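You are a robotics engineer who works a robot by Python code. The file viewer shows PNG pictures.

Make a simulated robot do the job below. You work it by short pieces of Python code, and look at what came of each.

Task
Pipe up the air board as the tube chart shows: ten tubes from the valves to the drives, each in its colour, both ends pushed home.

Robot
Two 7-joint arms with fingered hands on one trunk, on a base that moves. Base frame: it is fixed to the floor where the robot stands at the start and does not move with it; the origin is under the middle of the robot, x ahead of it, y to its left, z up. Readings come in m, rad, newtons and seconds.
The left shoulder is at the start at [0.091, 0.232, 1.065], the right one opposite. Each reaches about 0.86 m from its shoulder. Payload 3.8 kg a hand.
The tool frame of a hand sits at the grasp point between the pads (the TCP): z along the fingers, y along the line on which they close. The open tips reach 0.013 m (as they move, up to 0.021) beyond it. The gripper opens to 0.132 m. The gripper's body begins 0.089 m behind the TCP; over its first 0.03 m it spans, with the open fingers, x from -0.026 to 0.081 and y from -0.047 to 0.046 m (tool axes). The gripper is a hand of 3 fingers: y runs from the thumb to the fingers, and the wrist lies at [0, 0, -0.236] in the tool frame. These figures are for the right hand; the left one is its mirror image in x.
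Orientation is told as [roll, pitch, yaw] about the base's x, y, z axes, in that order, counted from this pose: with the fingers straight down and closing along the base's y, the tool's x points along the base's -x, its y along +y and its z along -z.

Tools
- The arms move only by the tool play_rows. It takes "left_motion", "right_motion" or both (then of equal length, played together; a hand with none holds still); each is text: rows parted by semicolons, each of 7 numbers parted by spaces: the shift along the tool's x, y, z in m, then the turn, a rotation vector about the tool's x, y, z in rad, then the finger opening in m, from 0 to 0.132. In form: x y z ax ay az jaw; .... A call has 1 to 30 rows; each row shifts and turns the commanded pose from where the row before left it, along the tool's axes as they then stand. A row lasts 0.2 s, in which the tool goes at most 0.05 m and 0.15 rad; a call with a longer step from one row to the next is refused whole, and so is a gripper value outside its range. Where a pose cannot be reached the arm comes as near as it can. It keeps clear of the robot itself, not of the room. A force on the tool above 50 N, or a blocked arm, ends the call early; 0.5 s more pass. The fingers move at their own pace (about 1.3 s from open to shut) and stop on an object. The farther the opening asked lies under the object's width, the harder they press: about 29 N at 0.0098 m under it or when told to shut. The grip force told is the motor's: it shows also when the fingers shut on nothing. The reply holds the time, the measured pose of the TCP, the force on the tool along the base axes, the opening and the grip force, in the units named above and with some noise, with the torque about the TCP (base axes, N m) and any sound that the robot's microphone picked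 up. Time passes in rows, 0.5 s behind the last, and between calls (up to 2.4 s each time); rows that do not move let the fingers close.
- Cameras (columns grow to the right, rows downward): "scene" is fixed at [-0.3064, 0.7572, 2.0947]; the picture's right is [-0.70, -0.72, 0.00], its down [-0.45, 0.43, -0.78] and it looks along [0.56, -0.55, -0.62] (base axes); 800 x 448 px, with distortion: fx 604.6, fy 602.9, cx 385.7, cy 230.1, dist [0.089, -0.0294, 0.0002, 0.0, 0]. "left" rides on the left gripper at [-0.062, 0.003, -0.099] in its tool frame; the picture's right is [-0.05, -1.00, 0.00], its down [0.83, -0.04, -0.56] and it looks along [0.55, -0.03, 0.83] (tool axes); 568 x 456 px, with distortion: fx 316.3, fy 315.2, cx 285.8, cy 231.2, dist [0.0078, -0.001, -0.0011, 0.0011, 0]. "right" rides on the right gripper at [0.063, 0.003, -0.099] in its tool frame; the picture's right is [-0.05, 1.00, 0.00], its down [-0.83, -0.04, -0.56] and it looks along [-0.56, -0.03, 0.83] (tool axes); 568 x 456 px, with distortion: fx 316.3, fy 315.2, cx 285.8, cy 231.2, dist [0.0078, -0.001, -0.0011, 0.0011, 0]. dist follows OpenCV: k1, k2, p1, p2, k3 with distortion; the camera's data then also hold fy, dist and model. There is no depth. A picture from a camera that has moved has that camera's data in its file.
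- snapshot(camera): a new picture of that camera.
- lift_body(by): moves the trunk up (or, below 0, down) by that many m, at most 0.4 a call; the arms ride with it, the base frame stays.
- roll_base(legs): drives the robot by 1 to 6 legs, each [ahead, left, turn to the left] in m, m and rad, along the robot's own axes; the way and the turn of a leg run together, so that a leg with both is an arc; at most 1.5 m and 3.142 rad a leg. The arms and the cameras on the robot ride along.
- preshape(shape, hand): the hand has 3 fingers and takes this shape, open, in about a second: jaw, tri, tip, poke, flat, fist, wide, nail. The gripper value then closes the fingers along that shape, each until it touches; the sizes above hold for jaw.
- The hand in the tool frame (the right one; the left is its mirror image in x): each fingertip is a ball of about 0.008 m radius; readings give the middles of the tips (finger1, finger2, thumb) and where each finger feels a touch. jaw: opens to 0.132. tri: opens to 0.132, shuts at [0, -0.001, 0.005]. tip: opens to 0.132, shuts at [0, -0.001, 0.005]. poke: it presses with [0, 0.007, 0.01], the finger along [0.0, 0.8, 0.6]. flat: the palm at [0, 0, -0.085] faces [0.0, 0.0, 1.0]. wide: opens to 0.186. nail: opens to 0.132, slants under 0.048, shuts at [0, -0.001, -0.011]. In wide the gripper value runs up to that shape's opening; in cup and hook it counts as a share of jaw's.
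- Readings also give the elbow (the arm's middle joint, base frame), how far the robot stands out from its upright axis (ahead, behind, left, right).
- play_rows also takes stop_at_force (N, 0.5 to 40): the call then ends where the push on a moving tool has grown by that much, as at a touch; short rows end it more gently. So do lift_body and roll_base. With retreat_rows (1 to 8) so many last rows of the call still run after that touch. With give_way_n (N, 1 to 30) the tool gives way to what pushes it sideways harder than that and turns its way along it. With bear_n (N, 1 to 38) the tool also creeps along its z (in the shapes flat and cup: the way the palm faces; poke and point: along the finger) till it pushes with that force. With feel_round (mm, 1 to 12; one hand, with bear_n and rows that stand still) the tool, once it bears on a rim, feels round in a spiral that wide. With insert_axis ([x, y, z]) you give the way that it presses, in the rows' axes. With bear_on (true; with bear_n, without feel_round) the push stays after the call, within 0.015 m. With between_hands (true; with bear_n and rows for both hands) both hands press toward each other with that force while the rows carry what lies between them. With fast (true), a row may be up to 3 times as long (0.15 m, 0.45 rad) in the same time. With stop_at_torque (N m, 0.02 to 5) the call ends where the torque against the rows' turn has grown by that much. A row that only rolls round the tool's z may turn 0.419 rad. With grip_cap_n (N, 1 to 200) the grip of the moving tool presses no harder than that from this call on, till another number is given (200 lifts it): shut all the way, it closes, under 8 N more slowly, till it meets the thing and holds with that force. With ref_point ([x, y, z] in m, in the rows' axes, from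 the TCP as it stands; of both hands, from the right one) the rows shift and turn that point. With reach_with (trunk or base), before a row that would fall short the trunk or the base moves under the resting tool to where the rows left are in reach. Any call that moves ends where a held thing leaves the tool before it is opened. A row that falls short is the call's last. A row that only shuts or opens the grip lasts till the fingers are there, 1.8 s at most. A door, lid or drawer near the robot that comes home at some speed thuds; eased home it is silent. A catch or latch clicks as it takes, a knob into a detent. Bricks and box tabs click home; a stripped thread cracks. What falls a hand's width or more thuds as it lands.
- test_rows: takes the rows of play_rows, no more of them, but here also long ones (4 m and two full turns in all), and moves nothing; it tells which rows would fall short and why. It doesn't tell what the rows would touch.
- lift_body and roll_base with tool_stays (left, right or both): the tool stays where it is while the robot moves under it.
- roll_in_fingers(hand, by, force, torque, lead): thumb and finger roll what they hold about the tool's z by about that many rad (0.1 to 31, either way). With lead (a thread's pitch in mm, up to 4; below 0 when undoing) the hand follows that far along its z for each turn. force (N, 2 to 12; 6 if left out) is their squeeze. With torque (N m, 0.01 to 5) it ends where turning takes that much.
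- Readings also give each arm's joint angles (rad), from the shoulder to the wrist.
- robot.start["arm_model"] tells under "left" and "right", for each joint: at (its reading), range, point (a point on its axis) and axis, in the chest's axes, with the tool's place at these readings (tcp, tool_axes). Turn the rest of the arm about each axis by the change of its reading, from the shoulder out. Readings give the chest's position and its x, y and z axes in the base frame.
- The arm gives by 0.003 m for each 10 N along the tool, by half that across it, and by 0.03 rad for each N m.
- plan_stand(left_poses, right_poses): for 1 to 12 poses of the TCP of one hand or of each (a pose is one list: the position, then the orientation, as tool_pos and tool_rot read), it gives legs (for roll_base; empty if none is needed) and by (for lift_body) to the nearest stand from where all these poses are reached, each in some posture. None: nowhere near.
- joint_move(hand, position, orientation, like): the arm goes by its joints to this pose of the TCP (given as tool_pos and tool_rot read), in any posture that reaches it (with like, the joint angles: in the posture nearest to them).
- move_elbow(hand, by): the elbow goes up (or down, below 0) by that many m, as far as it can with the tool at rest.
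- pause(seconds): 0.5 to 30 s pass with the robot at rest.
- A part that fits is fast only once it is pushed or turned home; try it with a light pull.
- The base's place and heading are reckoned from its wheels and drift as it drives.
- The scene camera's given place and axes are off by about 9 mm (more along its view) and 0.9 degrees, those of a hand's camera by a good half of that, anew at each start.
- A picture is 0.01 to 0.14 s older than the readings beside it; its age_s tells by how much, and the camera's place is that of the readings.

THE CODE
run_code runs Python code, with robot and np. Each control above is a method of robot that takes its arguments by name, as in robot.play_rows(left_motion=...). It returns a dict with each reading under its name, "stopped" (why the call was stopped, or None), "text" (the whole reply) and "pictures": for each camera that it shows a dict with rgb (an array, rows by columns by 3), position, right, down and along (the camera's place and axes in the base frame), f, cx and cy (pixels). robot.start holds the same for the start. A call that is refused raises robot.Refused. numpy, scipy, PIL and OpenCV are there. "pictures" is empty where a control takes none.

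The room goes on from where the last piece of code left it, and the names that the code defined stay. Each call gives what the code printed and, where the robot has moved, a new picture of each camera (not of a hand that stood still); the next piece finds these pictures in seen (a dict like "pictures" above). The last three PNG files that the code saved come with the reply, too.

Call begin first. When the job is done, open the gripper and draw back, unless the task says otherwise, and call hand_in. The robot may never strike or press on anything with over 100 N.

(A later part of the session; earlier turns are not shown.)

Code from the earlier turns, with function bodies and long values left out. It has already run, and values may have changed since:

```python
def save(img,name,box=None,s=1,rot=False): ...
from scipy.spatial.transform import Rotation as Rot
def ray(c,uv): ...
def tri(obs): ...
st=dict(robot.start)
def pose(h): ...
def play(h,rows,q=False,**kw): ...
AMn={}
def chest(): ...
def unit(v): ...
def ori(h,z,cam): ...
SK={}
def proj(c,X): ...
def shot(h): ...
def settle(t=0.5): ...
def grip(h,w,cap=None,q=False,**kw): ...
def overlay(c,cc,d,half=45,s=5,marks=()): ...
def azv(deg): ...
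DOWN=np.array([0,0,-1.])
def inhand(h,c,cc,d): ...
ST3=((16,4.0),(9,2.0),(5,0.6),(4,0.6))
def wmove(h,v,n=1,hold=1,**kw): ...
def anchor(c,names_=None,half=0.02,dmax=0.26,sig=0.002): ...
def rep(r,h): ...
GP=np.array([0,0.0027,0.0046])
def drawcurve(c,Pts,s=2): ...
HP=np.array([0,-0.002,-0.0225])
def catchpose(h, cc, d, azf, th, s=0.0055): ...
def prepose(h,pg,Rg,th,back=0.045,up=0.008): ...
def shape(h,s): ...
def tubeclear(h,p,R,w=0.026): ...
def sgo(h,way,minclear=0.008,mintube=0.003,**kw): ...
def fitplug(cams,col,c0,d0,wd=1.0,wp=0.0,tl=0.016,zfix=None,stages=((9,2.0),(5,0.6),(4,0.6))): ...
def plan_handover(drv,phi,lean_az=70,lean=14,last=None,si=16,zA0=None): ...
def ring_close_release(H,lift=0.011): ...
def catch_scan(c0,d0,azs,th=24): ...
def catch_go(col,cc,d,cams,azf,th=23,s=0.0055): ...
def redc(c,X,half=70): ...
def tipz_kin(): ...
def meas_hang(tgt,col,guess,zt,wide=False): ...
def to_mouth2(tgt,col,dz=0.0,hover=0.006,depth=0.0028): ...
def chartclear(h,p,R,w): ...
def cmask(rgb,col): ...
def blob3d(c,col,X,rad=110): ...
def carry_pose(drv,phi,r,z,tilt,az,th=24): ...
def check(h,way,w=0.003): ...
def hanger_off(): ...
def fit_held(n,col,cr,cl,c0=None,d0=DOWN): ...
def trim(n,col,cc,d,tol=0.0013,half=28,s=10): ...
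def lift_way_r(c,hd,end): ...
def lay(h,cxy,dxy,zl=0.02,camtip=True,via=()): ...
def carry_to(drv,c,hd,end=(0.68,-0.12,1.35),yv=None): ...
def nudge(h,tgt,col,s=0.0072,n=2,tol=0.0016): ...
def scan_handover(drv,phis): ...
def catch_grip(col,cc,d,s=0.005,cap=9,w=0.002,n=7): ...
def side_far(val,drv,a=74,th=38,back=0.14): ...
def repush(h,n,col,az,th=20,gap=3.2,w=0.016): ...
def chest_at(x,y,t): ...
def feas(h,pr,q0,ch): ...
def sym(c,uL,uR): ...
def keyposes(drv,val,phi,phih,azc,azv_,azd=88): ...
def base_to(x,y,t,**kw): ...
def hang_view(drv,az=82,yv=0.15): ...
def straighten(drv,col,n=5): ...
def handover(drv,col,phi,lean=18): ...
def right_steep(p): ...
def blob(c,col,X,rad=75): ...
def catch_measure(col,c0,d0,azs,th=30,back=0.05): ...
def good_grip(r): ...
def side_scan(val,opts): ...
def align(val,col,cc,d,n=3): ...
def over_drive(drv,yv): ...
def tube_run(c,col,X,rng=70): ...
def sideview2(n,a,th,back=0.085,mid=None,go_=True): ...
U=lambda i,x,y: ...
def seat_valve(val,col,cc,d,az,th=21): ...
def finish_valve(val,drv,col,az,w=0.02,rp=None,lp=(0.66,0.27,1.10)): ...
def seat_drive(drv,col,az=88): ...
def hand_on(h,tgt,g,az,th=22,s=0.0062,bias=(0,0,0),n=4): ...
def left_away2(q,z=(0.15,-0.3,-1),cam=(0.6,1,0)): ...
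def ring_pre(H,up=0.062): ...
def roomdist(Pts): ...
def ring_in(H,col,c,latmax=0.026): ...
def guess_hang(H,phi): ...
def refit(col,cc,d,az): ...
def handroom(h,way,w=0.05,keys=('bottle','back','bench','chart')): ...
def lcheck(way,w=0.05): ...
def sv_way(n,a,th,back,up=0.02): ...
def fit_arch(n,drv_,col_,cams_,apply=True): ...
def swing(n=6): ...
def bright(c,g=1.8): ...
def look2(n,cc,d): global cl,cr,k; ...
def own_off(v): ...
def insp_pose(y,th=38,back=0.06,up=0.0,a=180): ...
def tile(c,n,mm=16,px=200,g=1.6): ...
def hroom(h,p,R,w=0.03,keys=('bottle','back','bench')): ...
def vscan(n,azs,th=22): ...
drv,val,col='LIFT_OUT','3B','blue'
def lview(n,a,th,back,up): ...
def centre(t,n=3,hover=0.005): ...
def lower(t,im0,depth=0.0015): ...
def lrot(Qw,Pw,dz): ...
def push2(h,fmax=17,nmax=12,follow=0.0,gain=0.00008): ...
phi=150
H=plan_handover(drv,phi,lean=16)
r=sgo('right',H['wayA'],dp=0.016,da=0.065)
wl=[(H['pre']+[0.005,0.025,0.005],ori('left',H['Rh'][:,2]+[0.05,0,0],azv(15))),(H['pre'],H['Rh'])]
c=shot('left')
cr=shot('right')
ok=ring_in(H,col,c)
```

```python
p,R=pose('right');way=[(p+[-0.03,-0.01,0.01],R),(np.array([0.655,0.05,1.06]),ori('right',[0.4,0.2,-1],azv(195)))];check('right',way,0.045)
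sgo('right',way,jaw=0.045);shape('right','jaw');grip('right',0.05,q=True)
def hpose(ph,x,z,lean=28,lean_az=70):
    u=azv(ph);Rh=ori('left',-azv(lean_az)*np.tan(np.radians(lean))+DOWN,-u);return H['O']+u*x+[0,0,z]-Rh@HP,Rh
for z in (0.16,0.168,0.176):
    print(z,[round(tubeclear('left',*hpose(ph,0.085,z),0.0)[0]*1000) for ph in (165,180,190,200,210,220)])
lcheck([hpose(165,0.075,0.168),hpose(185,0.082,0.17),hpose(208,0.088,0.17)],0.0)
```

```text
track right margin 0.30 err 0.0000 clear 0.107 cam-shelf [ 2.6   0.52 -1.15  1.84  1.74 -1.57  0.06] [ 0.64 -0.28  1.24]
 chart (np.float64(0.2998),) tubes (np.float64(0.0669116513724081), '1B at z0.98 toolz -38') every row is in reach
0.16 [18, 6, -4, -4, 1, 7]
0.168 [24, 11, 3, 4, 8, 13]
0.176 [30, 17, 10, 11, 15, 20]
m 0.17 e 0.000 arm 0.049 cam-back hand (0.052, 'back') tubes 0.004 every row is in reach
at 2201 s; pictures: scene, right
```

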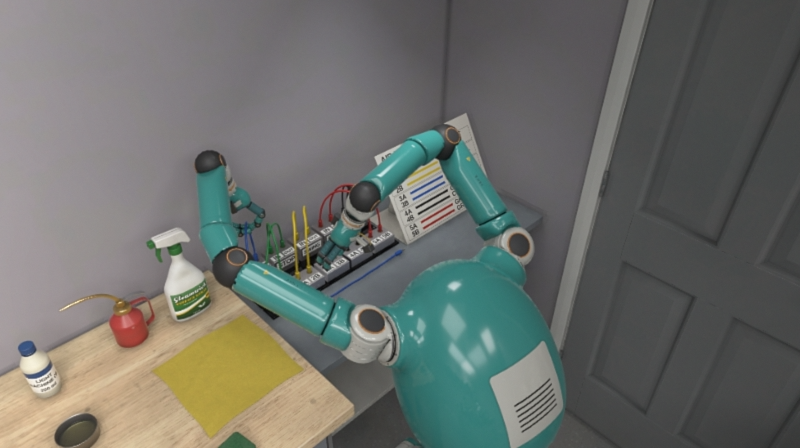

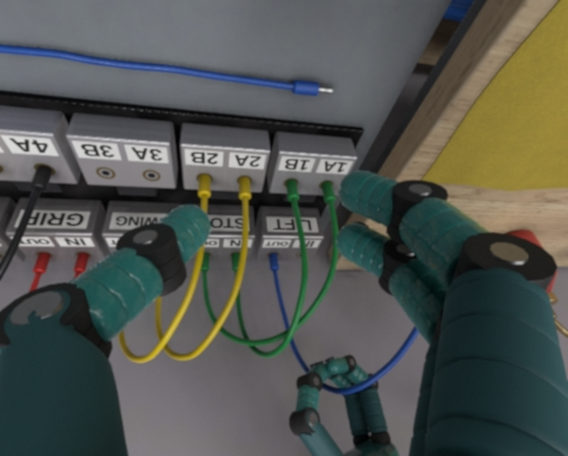

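```python
sgo('left',[hpose(165,0.075,0.168),hpose(185,0.082,0.171),hpose(208,0.09,0.170)],dp=0.008,da=0.05,mintube=-0.002);settle(1.5)
phi=208;c0,d0=guess_hang(H,phi);print(c0,d0)
cl_=shot('left');cr=shot('right');print(proj(cl_,c0),proj(cr,c0));save(np.hstack([cl_['rgb'],cr['rgb']]),'a.png')
```

```text
[0.7349 0.0167 1.0224] [-0.6369 -0.2703 -0.722 ]
[[230.4896 266.5301]] [[196.2634 243.6039]]
at 2208 s; pictures: scene, left, a.png
```

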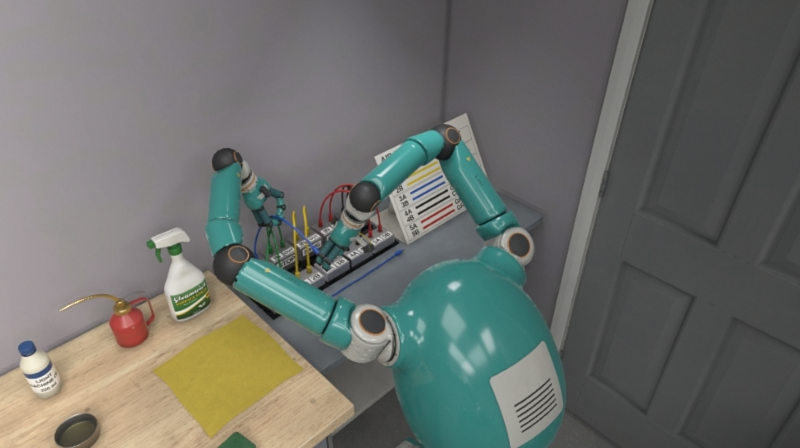

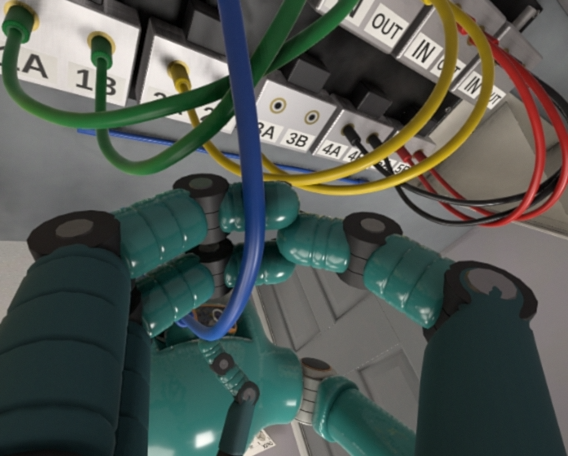

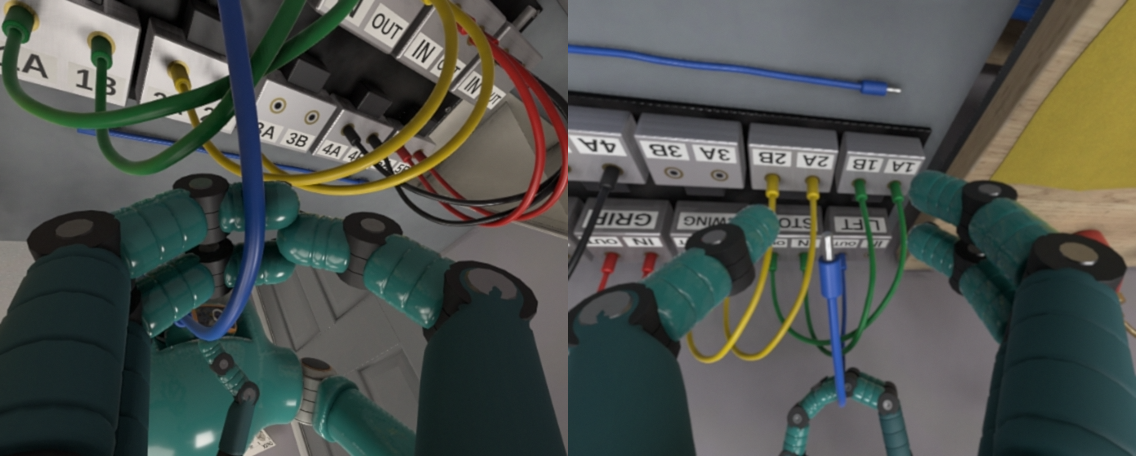

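```python
X,res=tri([(cl_,np.array([177,314])),(cr,np.array([262,278]))]);print(X,res,np.degrees(np.arctan2(*(X-SK[drv])[1::-1]))%360)
c0=X;d0=unit(azv(192)*0.76+DOWN*0.65)
catch_scan(c0,d0,(165,175,185,200,215),27)
```

```text
[0.7207 0.0567 1.0526] [0.0025702054763426766, 0.002570205476342655] 193.5531671859007
track right margin 0.00 err 0.1005 clear 0.200 fore-bottle [ 2.71  0.03 -1.67  0.51  2.43 -1.96 -0.37] [ 0.6  -0.13  1.2 ]
   165 right hand would fall short: row 1, 2 (row 1: joint 6 at its end (1 is at the shoulder); short by 0.016 m and 0.244 rad; (np.float64(0.0753788355222409), '1B at z1.03 toolz -31')
track right margin 0.00 err 0.0798 clear 0.193 fore-back [ 2.68  0.01 -1.57  0.43  2.33 -2.01 -0.54] [ 0.6  -0.13  1.2 ]
   175 right hand would fall short: row 1, 2 (row 1: joint 1, 5, 6 at its end (1 is at the shoulder); short by 0.01 m and 0.14  (np.float64(0.08158063249106635), '1B at z1.03 toolz -23')
track right margin 0.00 err 0.0914 clear 0.177 fore-back [ 2.66 -0.06 -1.57  0.22  2.34 -2.01 -0.76] [ 0.6  -0.11  1.18]
   185 right hand would fall short: row 1, 2 (row 1: joint 6 at its end (1 is at the shoulder); short by 0.008 m and 0.105 rad; (np.float64(0.08744923447340605), '1B at z1.03 toolz -23')
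track right margin 0.00 err 0.0384 clear 0.164 fore-back [ 2.62  0.06 -1.47  0.42  2.36 -2.01 -0.88] [ 0.62 -0.14  1.19]
   200 right hand would fall short: row 2 (row 2: joint 5, 6 at its end (1 is at the shoulder); short by 0.011 m and 0.0 rad; a (np.float64(0.08987955640004361), '2B at z1.03 toolz -45')
track right margin 0.00 err 0.0121 clear 0.154 fore-back [ 2.52  0.17 -1.24  0.6   2.25 -2.01 -0.98] [ 0.64 -0.18  1.18]
   215 every row is in reach (np.float64(0.07569076947467314), '2B at z1.03 toolz -45')
at 2208 s; pictures: scene
```

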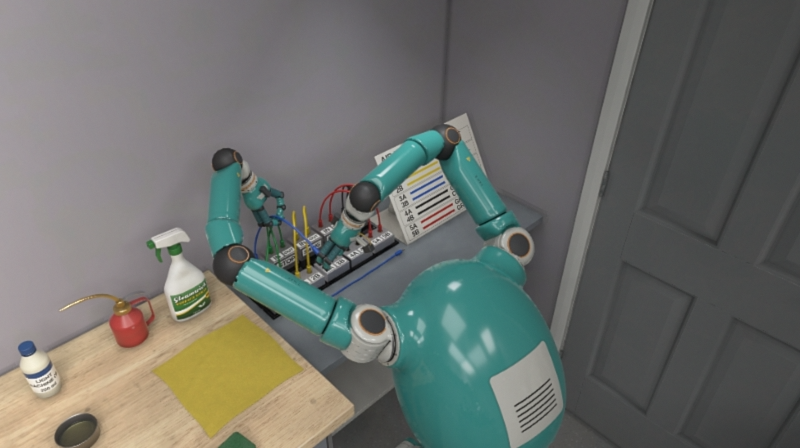

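```python
for z in (0.146,0.152,0.158):
  for x in (0.085,0.10):
    print(z,x,[(ph,round(tubeclear('left',*hpose(ph,x,z),0.0)[0]*1000),tubeclear('left',*hpose(ph,x,z),0.0)[1][:2]) for ph in (205,212,220,228)])
for zz,tl in ((1.015,48),(1.0,45)):
    cq=SK[drv]+azv(204)*0.226;cq[2]=zz;print(cq);catch_scan(cq,azv(204)*np.sin(np.radians(tl))+DOWN*np.cos(np.radians(tl)),(180,195,210,225),27)
```

```text
0.146 0.085 [(205, -11, '1B'), (212, -9, '1B'), (220, -3, '1B'), (228, 3, '1B')]
0.146 0.1 [(205, -5, '1B'), (212, 1, '1B'), (220, 0, '2A'), (228, -3, '2A')]
0.152 0.085 [(205, -7, '1B'), (212, -4, '1B'), (220, 1, '1B'), (228, 7, '1B')]
0.152 0.1 [(205, 0, '1B'), (212, 5, '1B'), (220, 5, '2A'), (228, 1, '2A')]
0.158 0.085 [(205, -3, '1B'), (212, 1, '1B'), (220, 5, '1B'), (228, 11, '1B')]
0.158 0.1 [(205, 5, '1B'), (212, 9, '1B'), (220, 10, '2A'), (228, 7, '2A')]
[0.7408 0.0194 1.015 ]
track right margin 0.00 err 0.1049 clear 0.174 fore-back [ 2.64 -0.1  -1.82  0.24  2.32 -2.01 -0.84] [ 0.6  -0.1   1.16]
   180 right hand would fall short: row 1, 2 (row 1: joint 6 at its end (1 is at the shoulder); short by 0.005 m and 0.07 rad;  (np.float64(0.05856273937743043), '2A at z1.00 toolz -15')
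track right margin 0.00 err 0.0331 clear 0.166 fore-back [ 2.62  0.09 -1.66  0.55  2.33 -2.01 -0.89] [ 0.62 -0.15  1.19]
   195 every row is in reach (np.float64(0.06221107853403059), '2B at z1.02 toolz -31')
track right margin 0.00 err 0.0165 clear 0.154 fore-back [ 2.54  0.18 -1.47  0.66  2.25 -2.01 -1.03] [ 0.64 -0.18  1.18]
   210 every row is in reach (np.float64(0.0501838806983666), '2B at z1.03 toolz -45')
track right margin 0.00 err 0.0113 clear 0.139 fore-back [ 2.47  0.22 -1.35  0.69  2.23 -2.01 -1.21] [ 0.65 -0.2   1.17]
   225 every row is in reach (np.float64(0.036806787953187856), '2B at z1.03 toolz -45')
[0.7408 0.0194 1.    ]
track right margin 0.00 err 0.0286 clear 0.183 hand-valves [ 2.63  0.06 -1.69  0.6   2.27 -2.01 -0.65] [ 0.62 -0.14  1.19]
   180 every row is in reach (np.float64(0.05499735390394415), '2A at z0.99 toolz -15')
track right margin 0.00 err 0.0072 clear 0.177 fore-back [ 2.54  0.17 -1.46  0.75  2.14 -2.   -0.76] [ 0.64 -0.18  1.18]
   195 every row is in reach (np.float64(0.05863823533676142), '2B at z1.01 toolz -31')
track right margin 0.01 err 0.0001 clear 0.163 upper-chart [ 2.48  0.24 -1.35  0.83  2.13 -1.96 -0.93] [ 0.65 -0.2   1.17]
   210 every row is in reach (np.float64(0.04654520163311732), '2B at z1.02 toolz -45')
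track right margin 0.03 err 0.0000 clear 0.143 upper-chart [ 2.42  0.28 -1.28  0.85  2.15 -1.94 -1.14] [ 0.66 -0.22  1.16]
   225 every row is in reach (np.float64(0.03369356390486371), '2B at z1.02 toolz -45')
at 2208 s; pictures: scene
```

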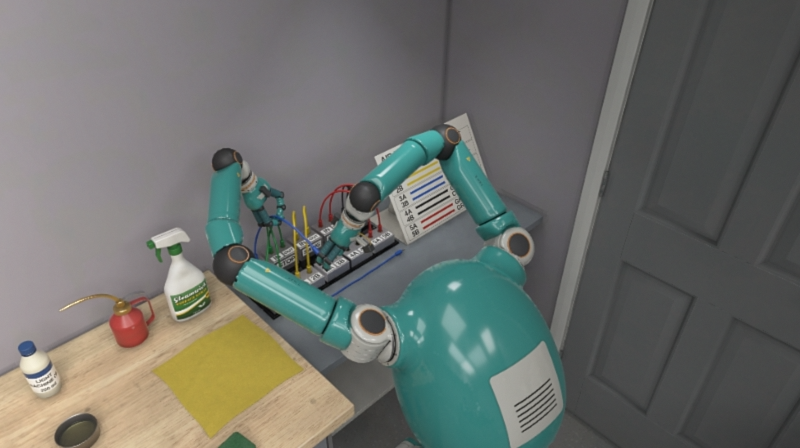

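```python
sgo('left',[hpose(211,0.102,0.166),hpose(211,0.102,0.151)],dp=0.006,da=0.05,mintube=-0.002);settle(1.5)
phi=211;cl_=shot('left');cr=shot('right');save(np.hstack([cl_['rgb'],cr['rgb']]),'a.png')
```

```text
at 2211 s; pictures: scene, left, a.png
```

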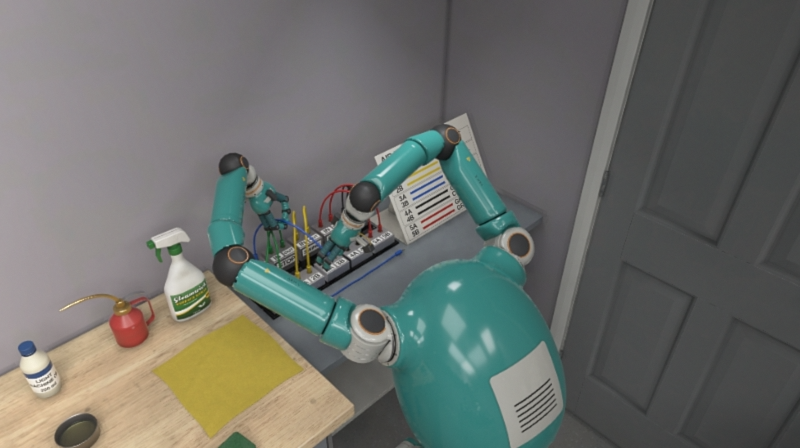

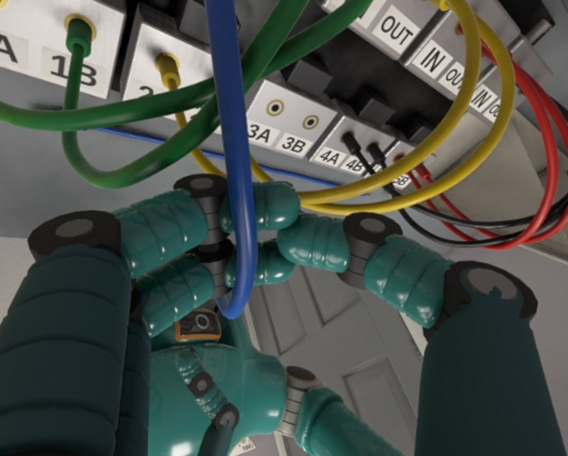

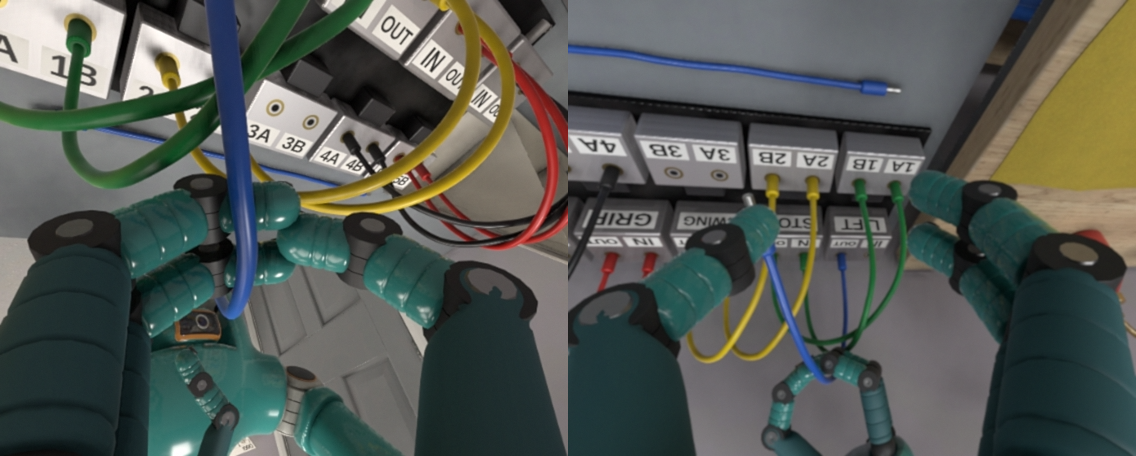

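```python
o,dd=ray(cr,np.array([190,226.]));ss=np.linspace(0.08,0.3,400);Ps=o+np.outer(ss,dd);i=np.argmin(np.abs(np.linalg.norm((Ps-SK[drv])[:,:2],axis=1)-0.228));c0=Ps[i];ph=np.degrees(np.arctan2(*(c0-SK[drv])[1::-1]))%360;print(c0,ph)
d0=azv(ph)*np.sin(np.radians(47))+DOWN*np.cos(np.radians(47))
catch_scan(c0,d0,(195,210,225,240,255),29)
```

```text
[0.7422 0.0118 1.0041] 205.8886536241905
track right margin 0.00 err 0.0109 clear 0.179 fore-back [ 2.57  0.18 -1.5   0.76  2.16 -2.01 -0.78] [ 0.64 -0.18  1.19]
   195 every row is in reach (np.float64(0.060854623760870266), '2B at z1.01 toolz -24')
track right margin 0.00 err 0.0019 clear 0.166 upper-chart [ 2.49  0.25 -1.38  0.83  2.14 -1.97 -0.95] [ 0.65 -0.21  1.18]
   210 every row is in reach (np.float64(0.04984378304560114), '2B at z1.03 toolz -45')
track right margin 0.01 err 0.0001 clear 0.146 upper-chart [ 2.43  0.3  -1.3   0.85  2.16 -1.95 -1.15] [ 0.66 -0.22  1.16]
   225 every row is in reach (np.float64(0.03741311142900125), '2B at z1.03 toolz -45')
track right margin 0.00 err 0.0004 clear 0.128 upper-chart [ 2.37  0.31 -1.23  0.81  2.19 -1.96 -1.38] [ 0.67 -0.23  1.15]
   240 every row is in reach (np.float64(0.024962389054633584), '2B at z1.02 toolz -45')
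track right margin 0.00 err 0.0104 clear 0.104 fore-back [ 2.34  0.29 -1.21  0.72  2.25 -1.99 -1.64] [ 0.67 -0.23  1.14]
   255 every row is in reach (np.float64(0.013107095369498254), '2B at z1.02 toolz -56')
at 2211 s; pictures: scene
```

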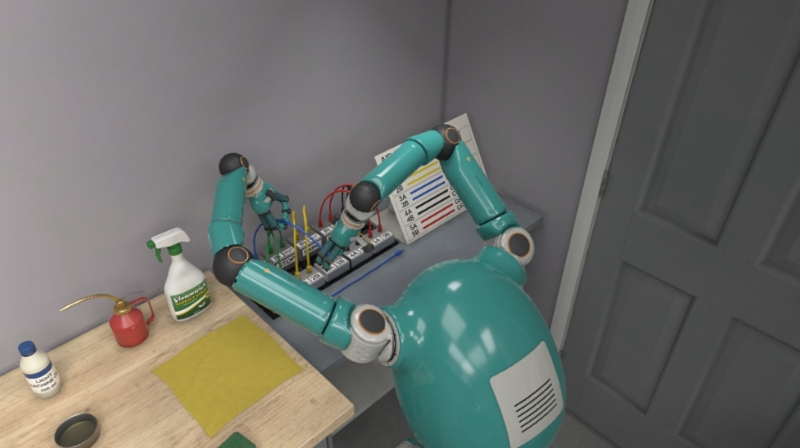

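```python
cams,cc,d,e=catch_measure(col,c0,d0,(203,240),th=33)
print(np.degrees(np.arccos(-d[2])),np.degrees(np.arctan2(d[1],d[0]))%360,st['right_joint angles'])
```

```text
blob [0.7299 0.0141 1.015 ] [0.0008 0.0008] fit [0.7296 0.0137 1.0147] [-0.7052 -0.3131 -0.6361] 0.14 ['0 rings dl=[0. 0. 0.] mm res 0.00 px', '2 rings dl=[ 1.  -1.5  0.3] mm res 0.13 px']
50.49976863692199 203.93886656584246 [2.419, 0.513, -1.211, 1.08, 2.297, -1.906, -1.25]
at 2216 s; pictures: scene, right, b.png
```

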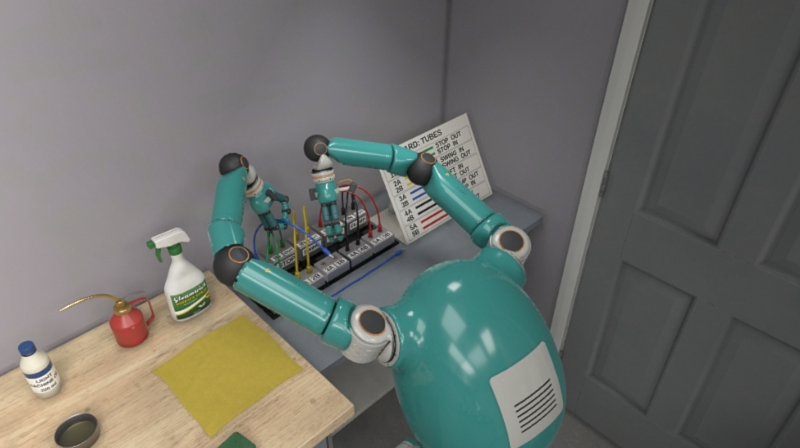

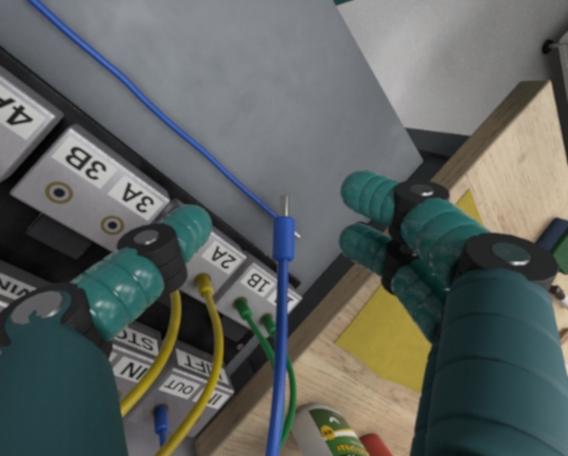

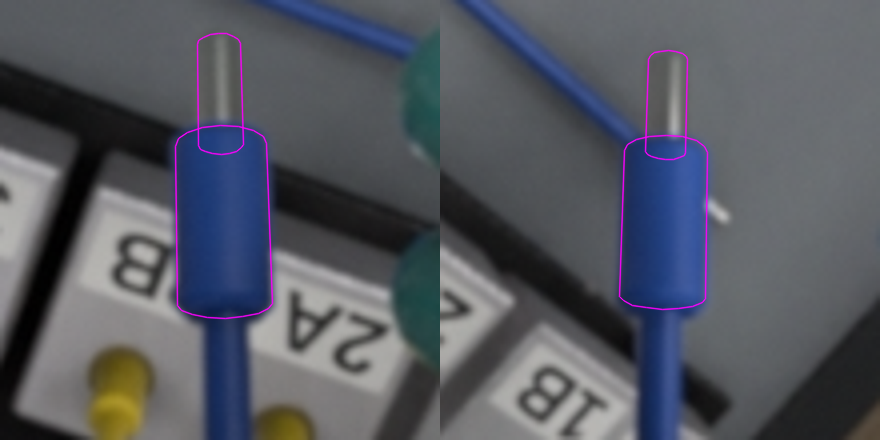

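```python
for th in (27,30):
    print(th);catch_scan(cc,d,(210,222,235),th)
print(AMn['right']['rng'][4:6],chest()[0])
pg,Rg=catchpose('right',cc,d,220,27);cp,cR=chest()
for dz,dpit,dx in ((0,0,0),(0.05,0,0),(0.05,-0.12,-0.03),(0.1,-0.25,-0.06)):
    print(dz,feas('right',(pg,Rg),np.array(st['right_joint angles']),(cp+[dx,0,dz],cR@Rot.from_euler('y',dpit).as_matrix())))
```

```text
27
track right margin 0.00 err 0.0162 clear 0.143 upper-chart [ 2.55  0.21 -1.51  0.72  2.33 -2.01 -1.  ] [ 0.64 -0.19  1.18]
   210 every row is in reach (np.float64(0.05896942768155777), '2B at z1.03 toolz -45')
track right margin 0.00 err 0.0126 clear 0.144 upper-chart [ 2.49  0.25 -1.41  0.74  2.3  -2.01 -1.14] [ 0.65 -0.2   1.17]
   222 every row is in reach (np.float64(0.048793290296698114), '2B at z1.03 toolz -45')
track right margin 0.00 err 0.0130 clear 0.129 fore-back [ 2.44  0.27 -1.34  0.73  2.32 -2.01 -1.32] [ 0.66 -0.21  1.16]
   235 every row is in reach (np.float64(0.037712586003459864), '2B at z1.02 toolz -45')
30
track right margin 0.00 err 0.0059 clear 0.142 upper-chart [ 2.52  0.26 -1.39  0.83  2.22 -1.99 -0.93] [ 0.65 -0.2   1.18]
   210 every row is in reach (np.float64(0.061543242079398305), '2B at z1.03 toolz -45')
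track right margin 0.00 err 0.0011 clear 0.143 upper-chart [ 2.46  0.3  -1.32  0.85  2.23 -1.97 -1.07] [ 0.66 -0.22  1.17]
   222 every row is in reach (np.float64(0.0512991317921211), '2B at z1.03 toolz -45')
track right margin 0.00 err 0.0002 clear 0.136 fore-back [ 2.4   0.32 -1.25  0.84  2.25 -1.97 -1.25] [ 0.67 -0.23  1.16]
   235 every row is in reach (np.float64(0.04010816341408116), '2B at z1.02 toolz -45')
[[-2.8623  2.8623]
 [-2.0071  2.0071]] [ 0.3389 -0.0659  1.0462]
0 X8
0.05 0.06
0.05 X4
0.1 X20
at 2216 s; pictures: scene
```

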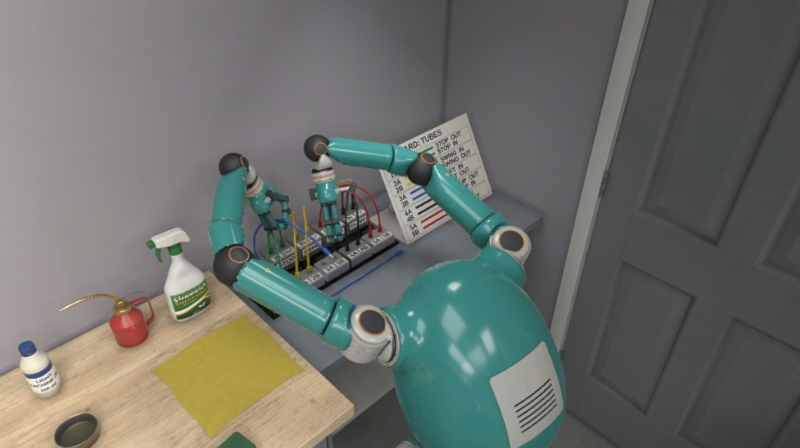

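```python
wmove('left',[0.001,0.0005,-0.003],2,1);settle(1.5)
azf=222;TH=29
pg,Rg=catchpose('right',cc-[0,0,0.005],d,azf,TH)
sgo('right',[prepose('right',pg,Rg,TH,0.04)],jaw=0.045);settle(1.0);c=anchor(shot('right'),dmax=0.3)
c1,u=blob3d(c,col,cc,60);o,dd=ray(c,u);c1=o+dd*((cc-[0,0,0.005]-o)@dd)
c2,d2,e=fitplug([c],col,c1,d,wp=0.3,wd=4,stages=ST3);print(' refit',np.round((c2-cc)*1000,1),d2,'%.2f'%e,st['right_joint angles'])
save(overlay(c,c2,d2,55,5),'a.png');catch_scan(c2,d2,(azf,),TH)
```

```text
refit [ 1.4 -2.2  5.9] [-0.7116 -0.3192 -0.6259] 0.15 [2.491, 0.356, -1.307, 0.894, 2.272, -2.019, -1.052]
track right margin 0.00 err 0.0115 clear 0.146 fore-back [ 2.49  0.27 -1.38  0.77  2.28 -2.01 -1.12] [ 0.66 -0.21  1.17]
   222 every row is in reach (np.float64(0.05181760854835338), '2B at z1.03 toolz -45')
at 2220 s; pictures: scene, right, a.png
```

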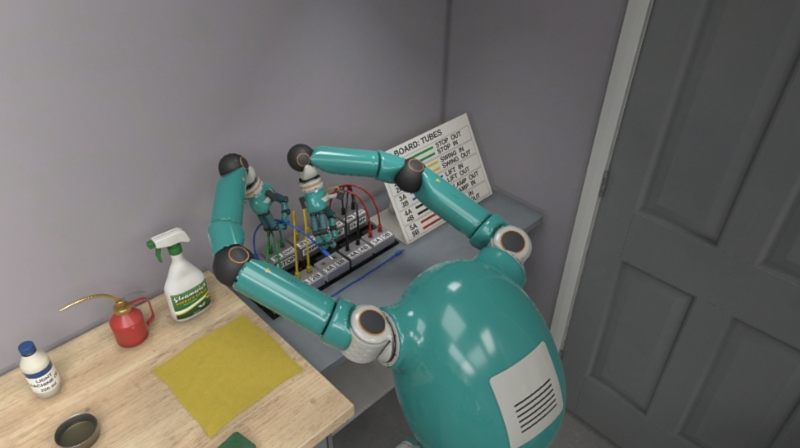

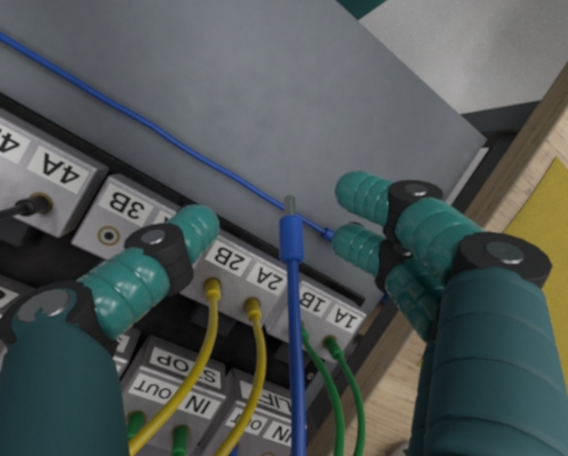

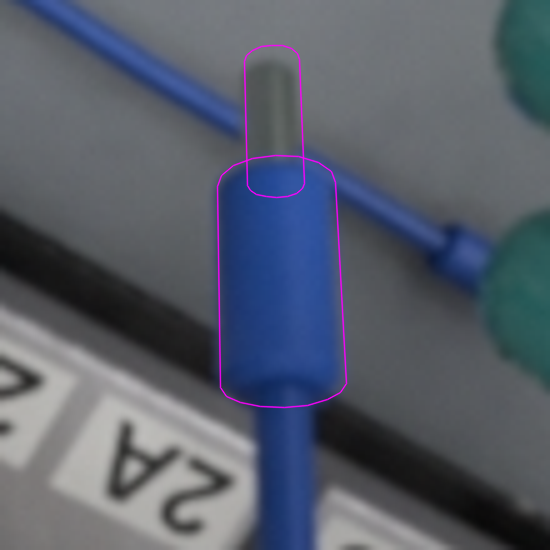

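```python
q0=np.array(st['right_joint angles']);ch=chest()
for ph in (175,185,195,204):
    o=[]
    for r_,zz,tl in ((0.226,0.995,44),(0.232,1.005,47),(0.238,1.012,50)):
        cq=SK[drv]+azv(ph)*r_;cq[2]=zz;dq=azv(ph)*np.sin(np.radians(tl))+DOWN*np.cos(np.radians(tl))
        o.append([feas('right',catchpose('right',cq,dq,ph+da,28),q0,ch) for da in (0,18)])
    print(ph,o)
for z in (0.148,0.154):
  for x in (0.09,0.105):
    print(z,x,[(ph,round(tubeclear('left',*hpose(ph,x,z),0.0)[0]*1000)) for ph in (180,190,200,205,211)])
```

```text
175 [['0.02', '0.21'], ['X7', '0.17'], ['X14', '0.13']]
185 [['0.08', '0.19'], ['0.01', '0.14'], ['X14', '0.09']]
195 [['0.08', '0.15'], ['0.02', '0.10'], ['X8', '0.05']]
204 [['0.08', '0.11'], ['0.02', '0.05'], ['X9', '0.00']]
0.148 0.09 [(180, -2), (190, -6), (200, -10), (205, -8), (211, -5)]
0.148 0.105 [(180, -2), (190, -7), (200, -2), (205, 0), (211, 5)]
0.154 0.09 [(180, 3), (190, -8), (200, -6), (205, -3), (211, -1)]
0.154 0.105 [(180, 1), (190, -2), (200, 2), (205, 4), (211, 9)]
at 2220 s; pictures: none, as the robot has not moved
```

```python
p,R=pose('right');sgo('right',[(p+azv(215)*0.025+[0,0,-0.008],R@Rot.from_rotvec([0,0,0]).as_matrix())],jaw=0.05)
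sgo('left',[hpose(212,0.089,0.147)],dp=0.004,da=0.05,mintube=-0.008);settle(2);print(st['left_mean force'])
c0=SK[drv]+azv(205)*0.227;c0[2]=0.998;d0=azv(205)*np.sin(np.radians(45))+DOWN*np.cos(np.radians(45))
cams,cc,d,e=catch_measure(col,c0,d0,(205,240),th=33)
print(np.degrees(np.arccos(-d[2])),np.degrees(np.arctan2(d[1],d[0]))%360,st['right_joint angles']);catch_scan(cc,d,(215,222,230),28)
```

```text
[0.03, 0.13, -0.26]
blob [0.742  0.0206 1.003 ] [0. 0.] fit [0.7417 0.0205 1.0027] [-0.6649 -0.2751 -0.6945] 0.13 ['0 rings dl=[0. 0. 0.] mm res 0.00 px', '2 rings dl=[ 0.8 -1.8 -0.1] mm res 0.08 px']
46.01471927027673 202.47557523045083 [2.374, 0.506, -1.203, 1.086, 2.236, -1.861, -1.283]
track right margin 0.04 err 0.0001 clear 0.137 upper-chart [ 2.46  0.27 -1.34  0.83  2.16 -1.94 -1.01] [ 0.66 -0.21  1.17]
   215 every row is in reach (np.float64(0.04211288369513913), '2B at z1.02 toolz -45')
track right margin 0.05 err 0.0000 clear 0.137 upper-chart [ 2.43  0.29 -1.31  0.84  2.17 -1.93 -1.11] [ 0.66 -0.22  1.16]
   222 every row is in reach (np.float64(0.036069408446304296), '2B at z1.02 toolz -45')
track right margin 0.06 err 0.0000 clear 0.136 upper-chart [ 2.4   0.3  -1.27  0.84  2.19 -1.92 -1.23] [ 0.67 -0.23  1.16]
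   230 every row is in reach (np.float64(0.02925507171613469), '2B at z1.02 toolz -45')
at 2228 s; pictures: scene, right, left, b.png
```

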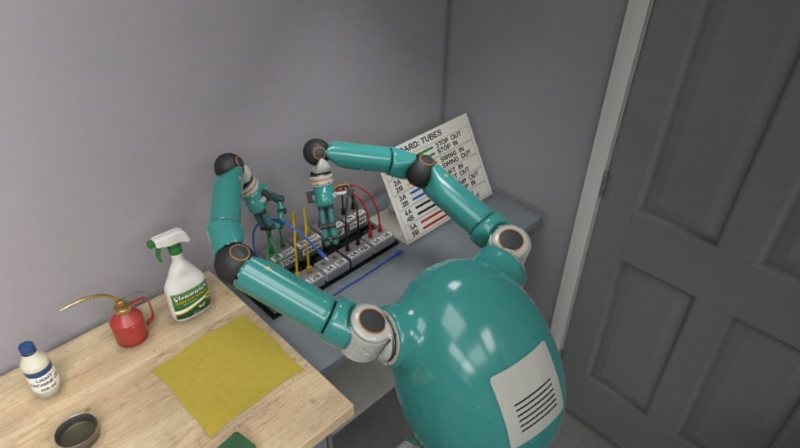

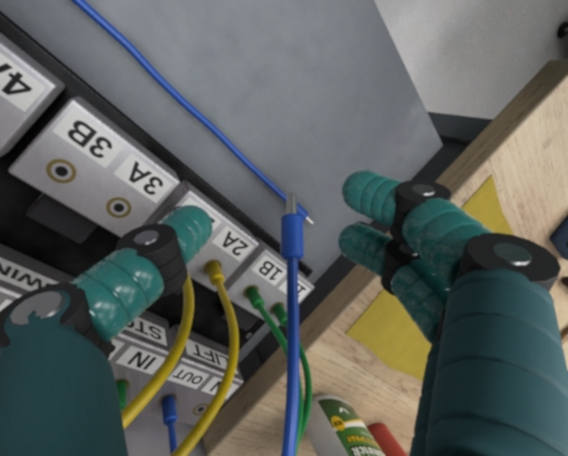

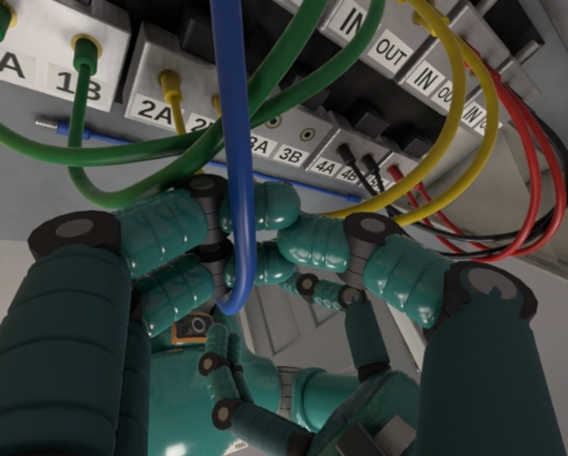

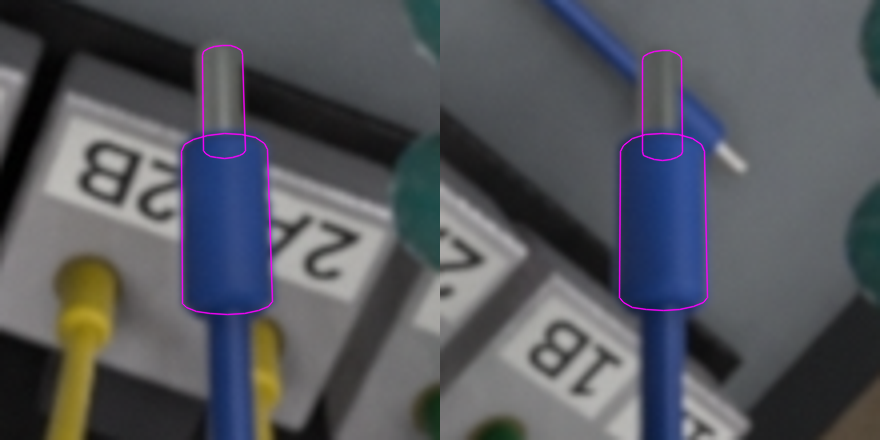

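```python
azf=222
q=catch_go(col,cc,d,cams,azf,28,0.0048);print(st['right_joint angles'])
```

```text
in hand [1.4 1.8 3.2] [ 0.5712 -0.0101  0.8207] fit shift [ 0.  -1.4  1.9] 0.14 GP [0.     0.0027 0.0046]
[2.429, 0.291, -1.319, 0.852, 2.182, -1.915, -1.107]
at 2232 s; pictures: scene, right, a.png
```

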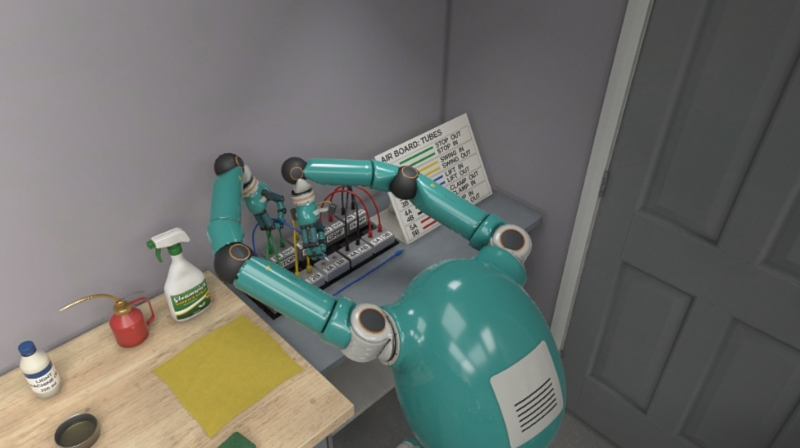

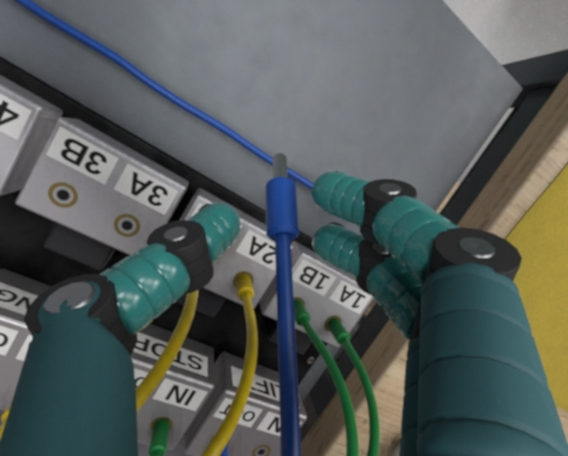

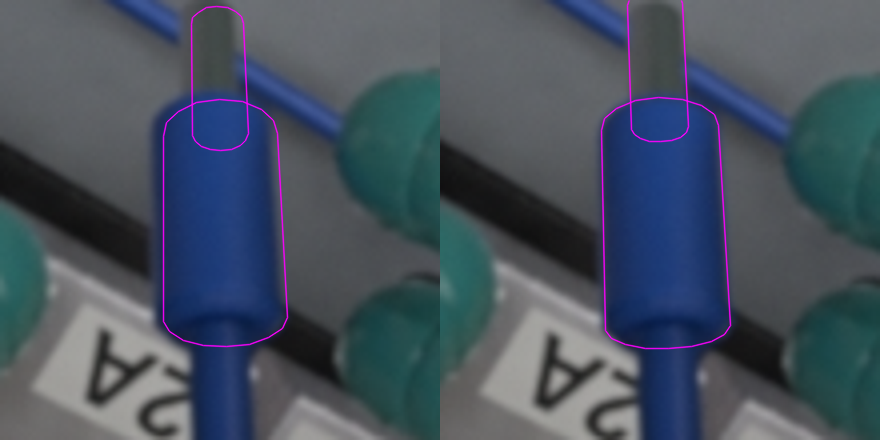

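```python
def catch_grip2(col,cc,d,s=0.0048,n=6):
    for i in range(n):
        c=anchor(shot('right'),dmax=0.3);c2,d2,e=fitplug([c],col,cc,d,wp=1.0,wd=25);q,dd=inhand('right',c,c2-d2*s,d2);er=q-GP;print(' off',np.round(er*1000,1),np.round(dd,2),'%.2f'%e)
        if (abs(er[0])<0.0009 and -0.0015<er[2]<0.001 and abs(er[1])<0.0022) or i==n-1: break
        p,R=pose('right');wmove('right',R@er*0.8,1,2);settle()
    save(overlay(c,c2,d2,55,5),'a.png')
    r=grip('right',0.002,cap=9,q=True);r=grip('right',0.002,q=True);rep(r,'right');print(r['right_fingertips']);return r
r=catch_grip2(col,cc+[0,-0.001,0.0005],d);print(good_grip(r))
```

```text
off [ 2.4 -0.8 -2.4] [ 0.48 -0.01  0.88] 0.13
 off [-3.2  0.4  0.3] [ 0.48 -0.01  0.88] 0.10
 off [ 2.5 -1.1 -0.9] [ 0.48 -0.01  0.88] 0.14
 off [ 0.6  2.  -1. ] [ 0.48 -0.01  0.88] 0.12
  p [0.7483 0.019  1.0108] F [0.14, 0.14, -0.17] w 0.0033 g 6.3   [[0.0054, 0.0044, 0.009], [-0.0066, 0.0082, 0.0026], [-0.001, -0.0024, 0.0042]]
[[0.0126, 0.0044, 0.0044], [-0.0128, 0.0109, 0.0051], [-0.0003, -0.0089, 0.0037]]
False
at 2239 s; pictures: scene, right, a.png
```

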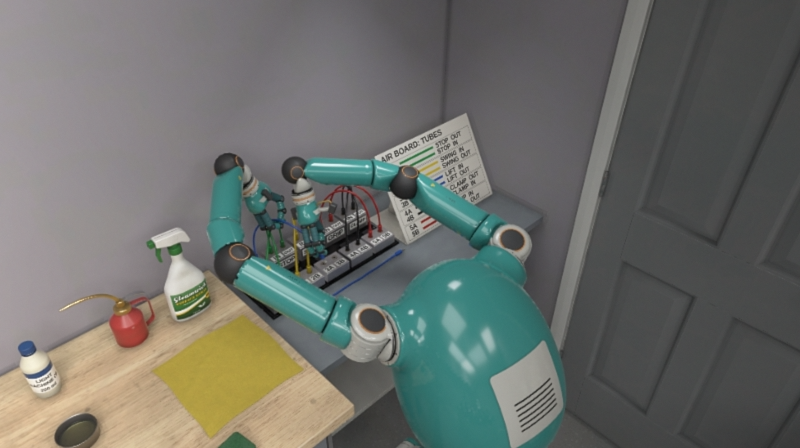

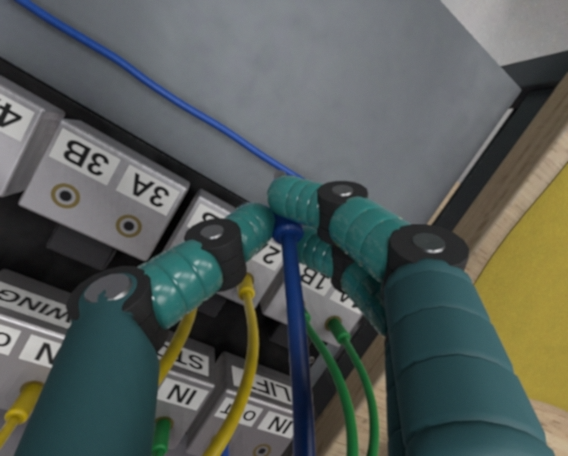

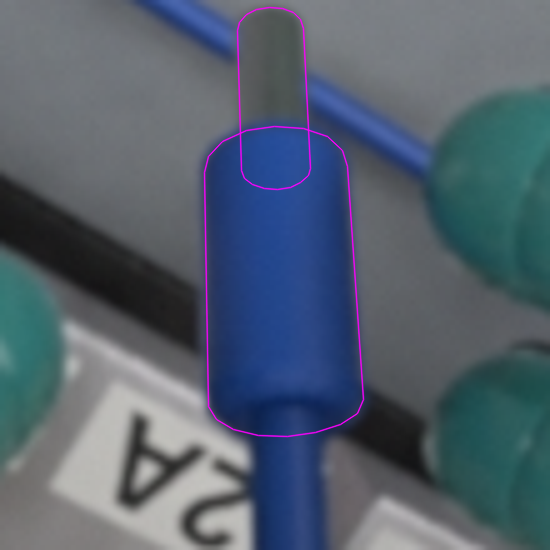

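```python
play('right',[[0,0,0,0,0,0,w] for w in (0.006,0.012,0.02,0.026,0.026)],q=True);settle(1.5)
def catch_grip2(col,cc,d,s=0.0048,n=7,bias=(0,0,0)):
    for i in range(n):
        c=anchor(shot('right'),dmax=0.3);c2,d2,e=fitplug([c],col,cc,d,wp=1.0,wd=25);q,dd=inhand('right',c,c2-d2*s,d2);er=q-GP-bias;print(' off',np.round(er*1000,1),np.round(dd,2),'%.2f'%e)
        if (abs(er[0])<0.0008 and abs(er[2])<0.0012 and abs(er[1])<0.0022) or i==n-1: break
        p,R=pose('right');wmove('right',R@er*0.6,1,2);settle()
    save(overlay(c,c2,d2,55,5),'a.png')
    r=grip('right',0.002,cap=9,q=True);r=grip('right',0.002,q=True);rep(r,'right');print(r['right_fingertips']);return r
r=catch_grip2(col,cc+[0,-0.001,0.0005],d,bias=np.array([0.0022,0,-0.002]));print(good_grip(r))
```

```text
off [ 5.4  1.9 -0.4] [ 0.48 -0.01  0.88] 0.19
 off [ 0.8 -1.6  1.2] [ 0.48 -0.01  0.88] 0.18
 off [ 1.3 -0.6 -0.7] [ 0.48 -0.01  0.88] 0.19
 off [0.7 0.5 1. ] [ 0.48 -0.01  0.88] 0.19
  p [0.7446 0.0168 1.0129] F [0.38, -0.01, 0.16] w 0.0033 g 8.9   [[0.0056, 0.0069, 0.0097], [-0.0075, 0.0066, 0.0027], [-0.0001, -0.0028, 0.0041]]
[[0.012, 0.0086, 0.0046], [-0.0116, 0.0091, 0.0052], [-0.0009, -0.0092, 0.0042]]
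True
at 2248 s; pictures: scene, right, a.png
```

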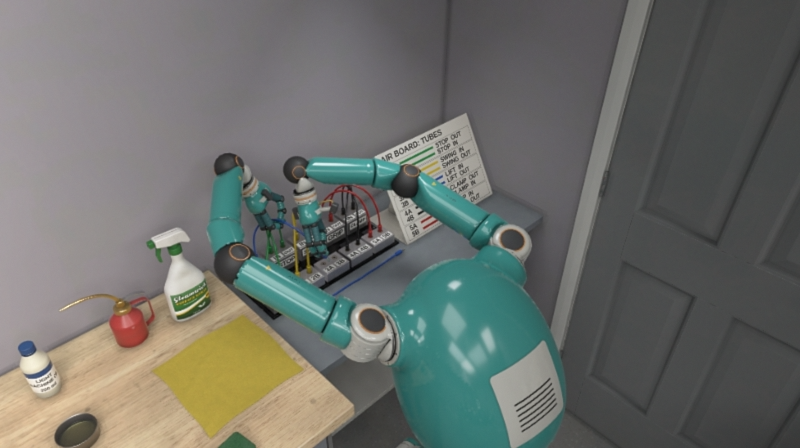

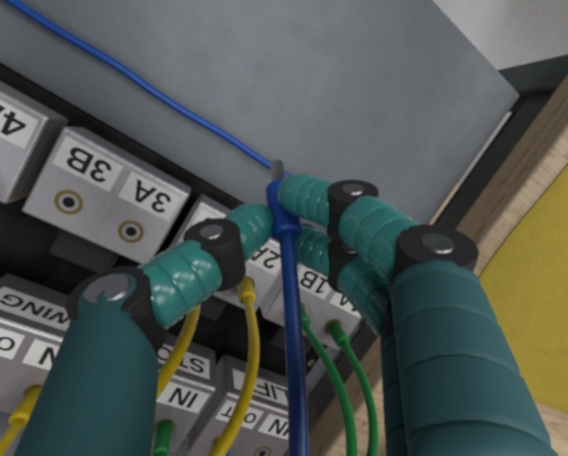

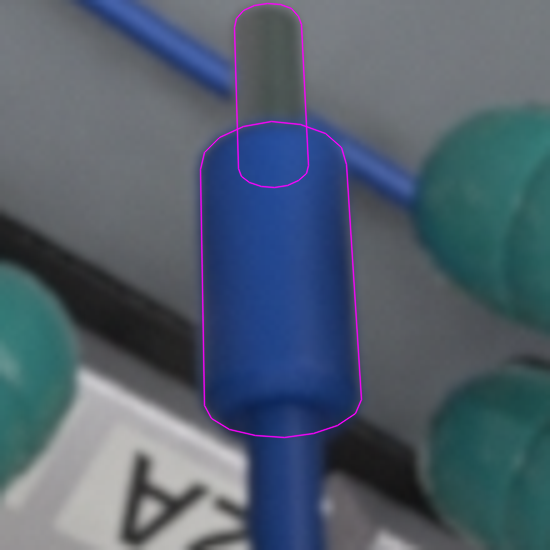

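```python
r=wmove('left',[0,0,0.011],3,2);print(r['left_mean force'],r['right_mean force'])
hanger_off();p,R=pose('left');print(p);rep(st,'right')
wl=[(np.array([0.885,0.17,1.14]),ori('left',[0.1,-0.3,-1],azv(25))),(np.array([0.80,0.225,1.14]),ori('left',[0.2,-0.25,-1],azv(60))),(np.array([0.70,0.28,1.08]),ori('left',[0.2,-0.25,-1],azv(105)))];lcheck(wl,0.045)
```

```text
[-1.4, -0.77, -1.42] [1.52, 0.81, 0.95]
left t=2254.0 p=[0.891  0.0833 1.1128] rpy=[-0.348  0.363  0.432] F=[0.2, -0.4, -0.9] T=[0.02, -0.03, 0.01] w=0.0437 g=0.1 STOP:stopped in row 7 (right hand): the held thing left the tool; the commanded pose is now the measured one
    stopped in row 7 (right hand) : the held thing left the tool; the commanded pose is now the measured one
[0.8913 0.0836 1.1124]
  p [0.7447 0.0168 1.0128] F [-0.27, 0.09, -0.34] w 0.0000 g 8.8   None
m 0.17 e 0.000 arm 0.042 cam-bottle hand (0.045, 'bottle') tubes 0.043 every row is in reach
at 2255 s; pictures: scene, right, left
```

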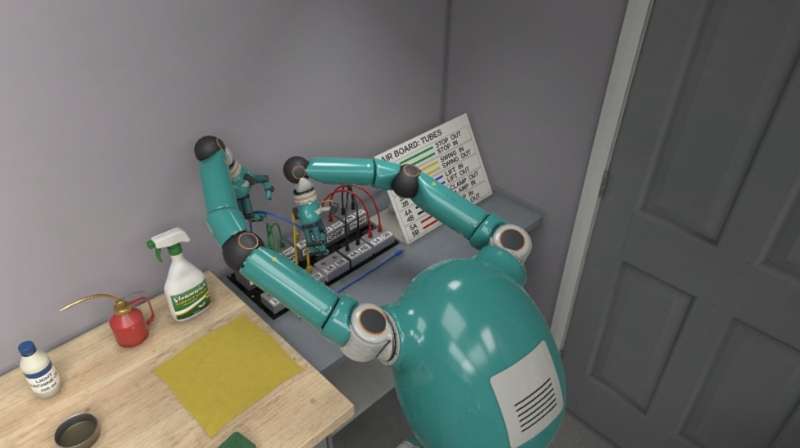

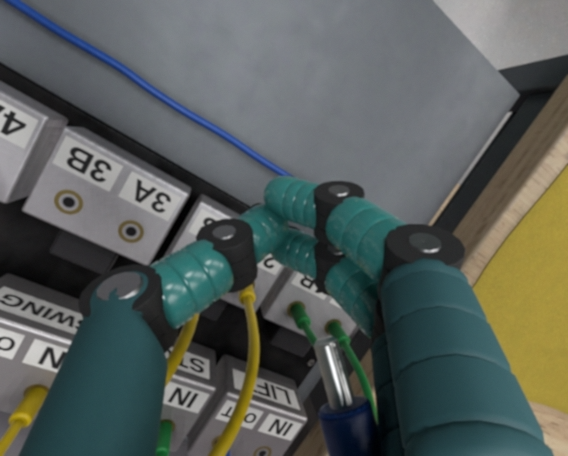

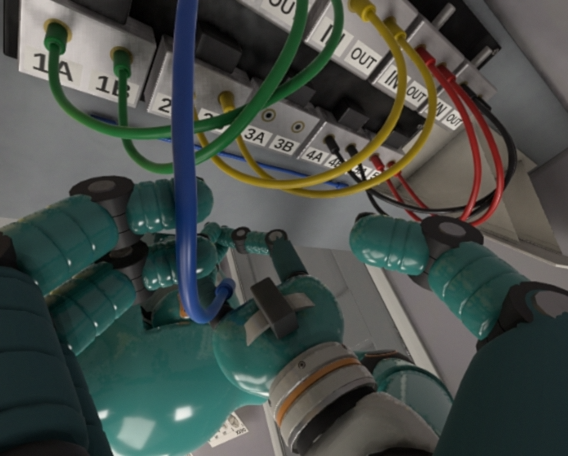

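```python
play('left',[[0,0,0,0,0,0,w] for w in (0.036,0.028,0.02,0.012,0.005,0.0,0.0)],grip_cap_n=4,q=True);print(st['left_grip_width'],st.get('left_touch'))
a=shot('left')
play('right',[[0,0,0,0,0,0,w] for w in (0.012,0.025,0.04,0.05,0.05)],q=True);b=shot('right')
save(np.hstack([a['rgb'],b['rgb']]),'a.png');print(pose('left')[0]+pose('left')[1]@HP-H['O'])
```

```text
0.0002 None
[-0.0513 -0.0192  0.1994]
at 2264 s; pictures: scene, right, left, a.png
```

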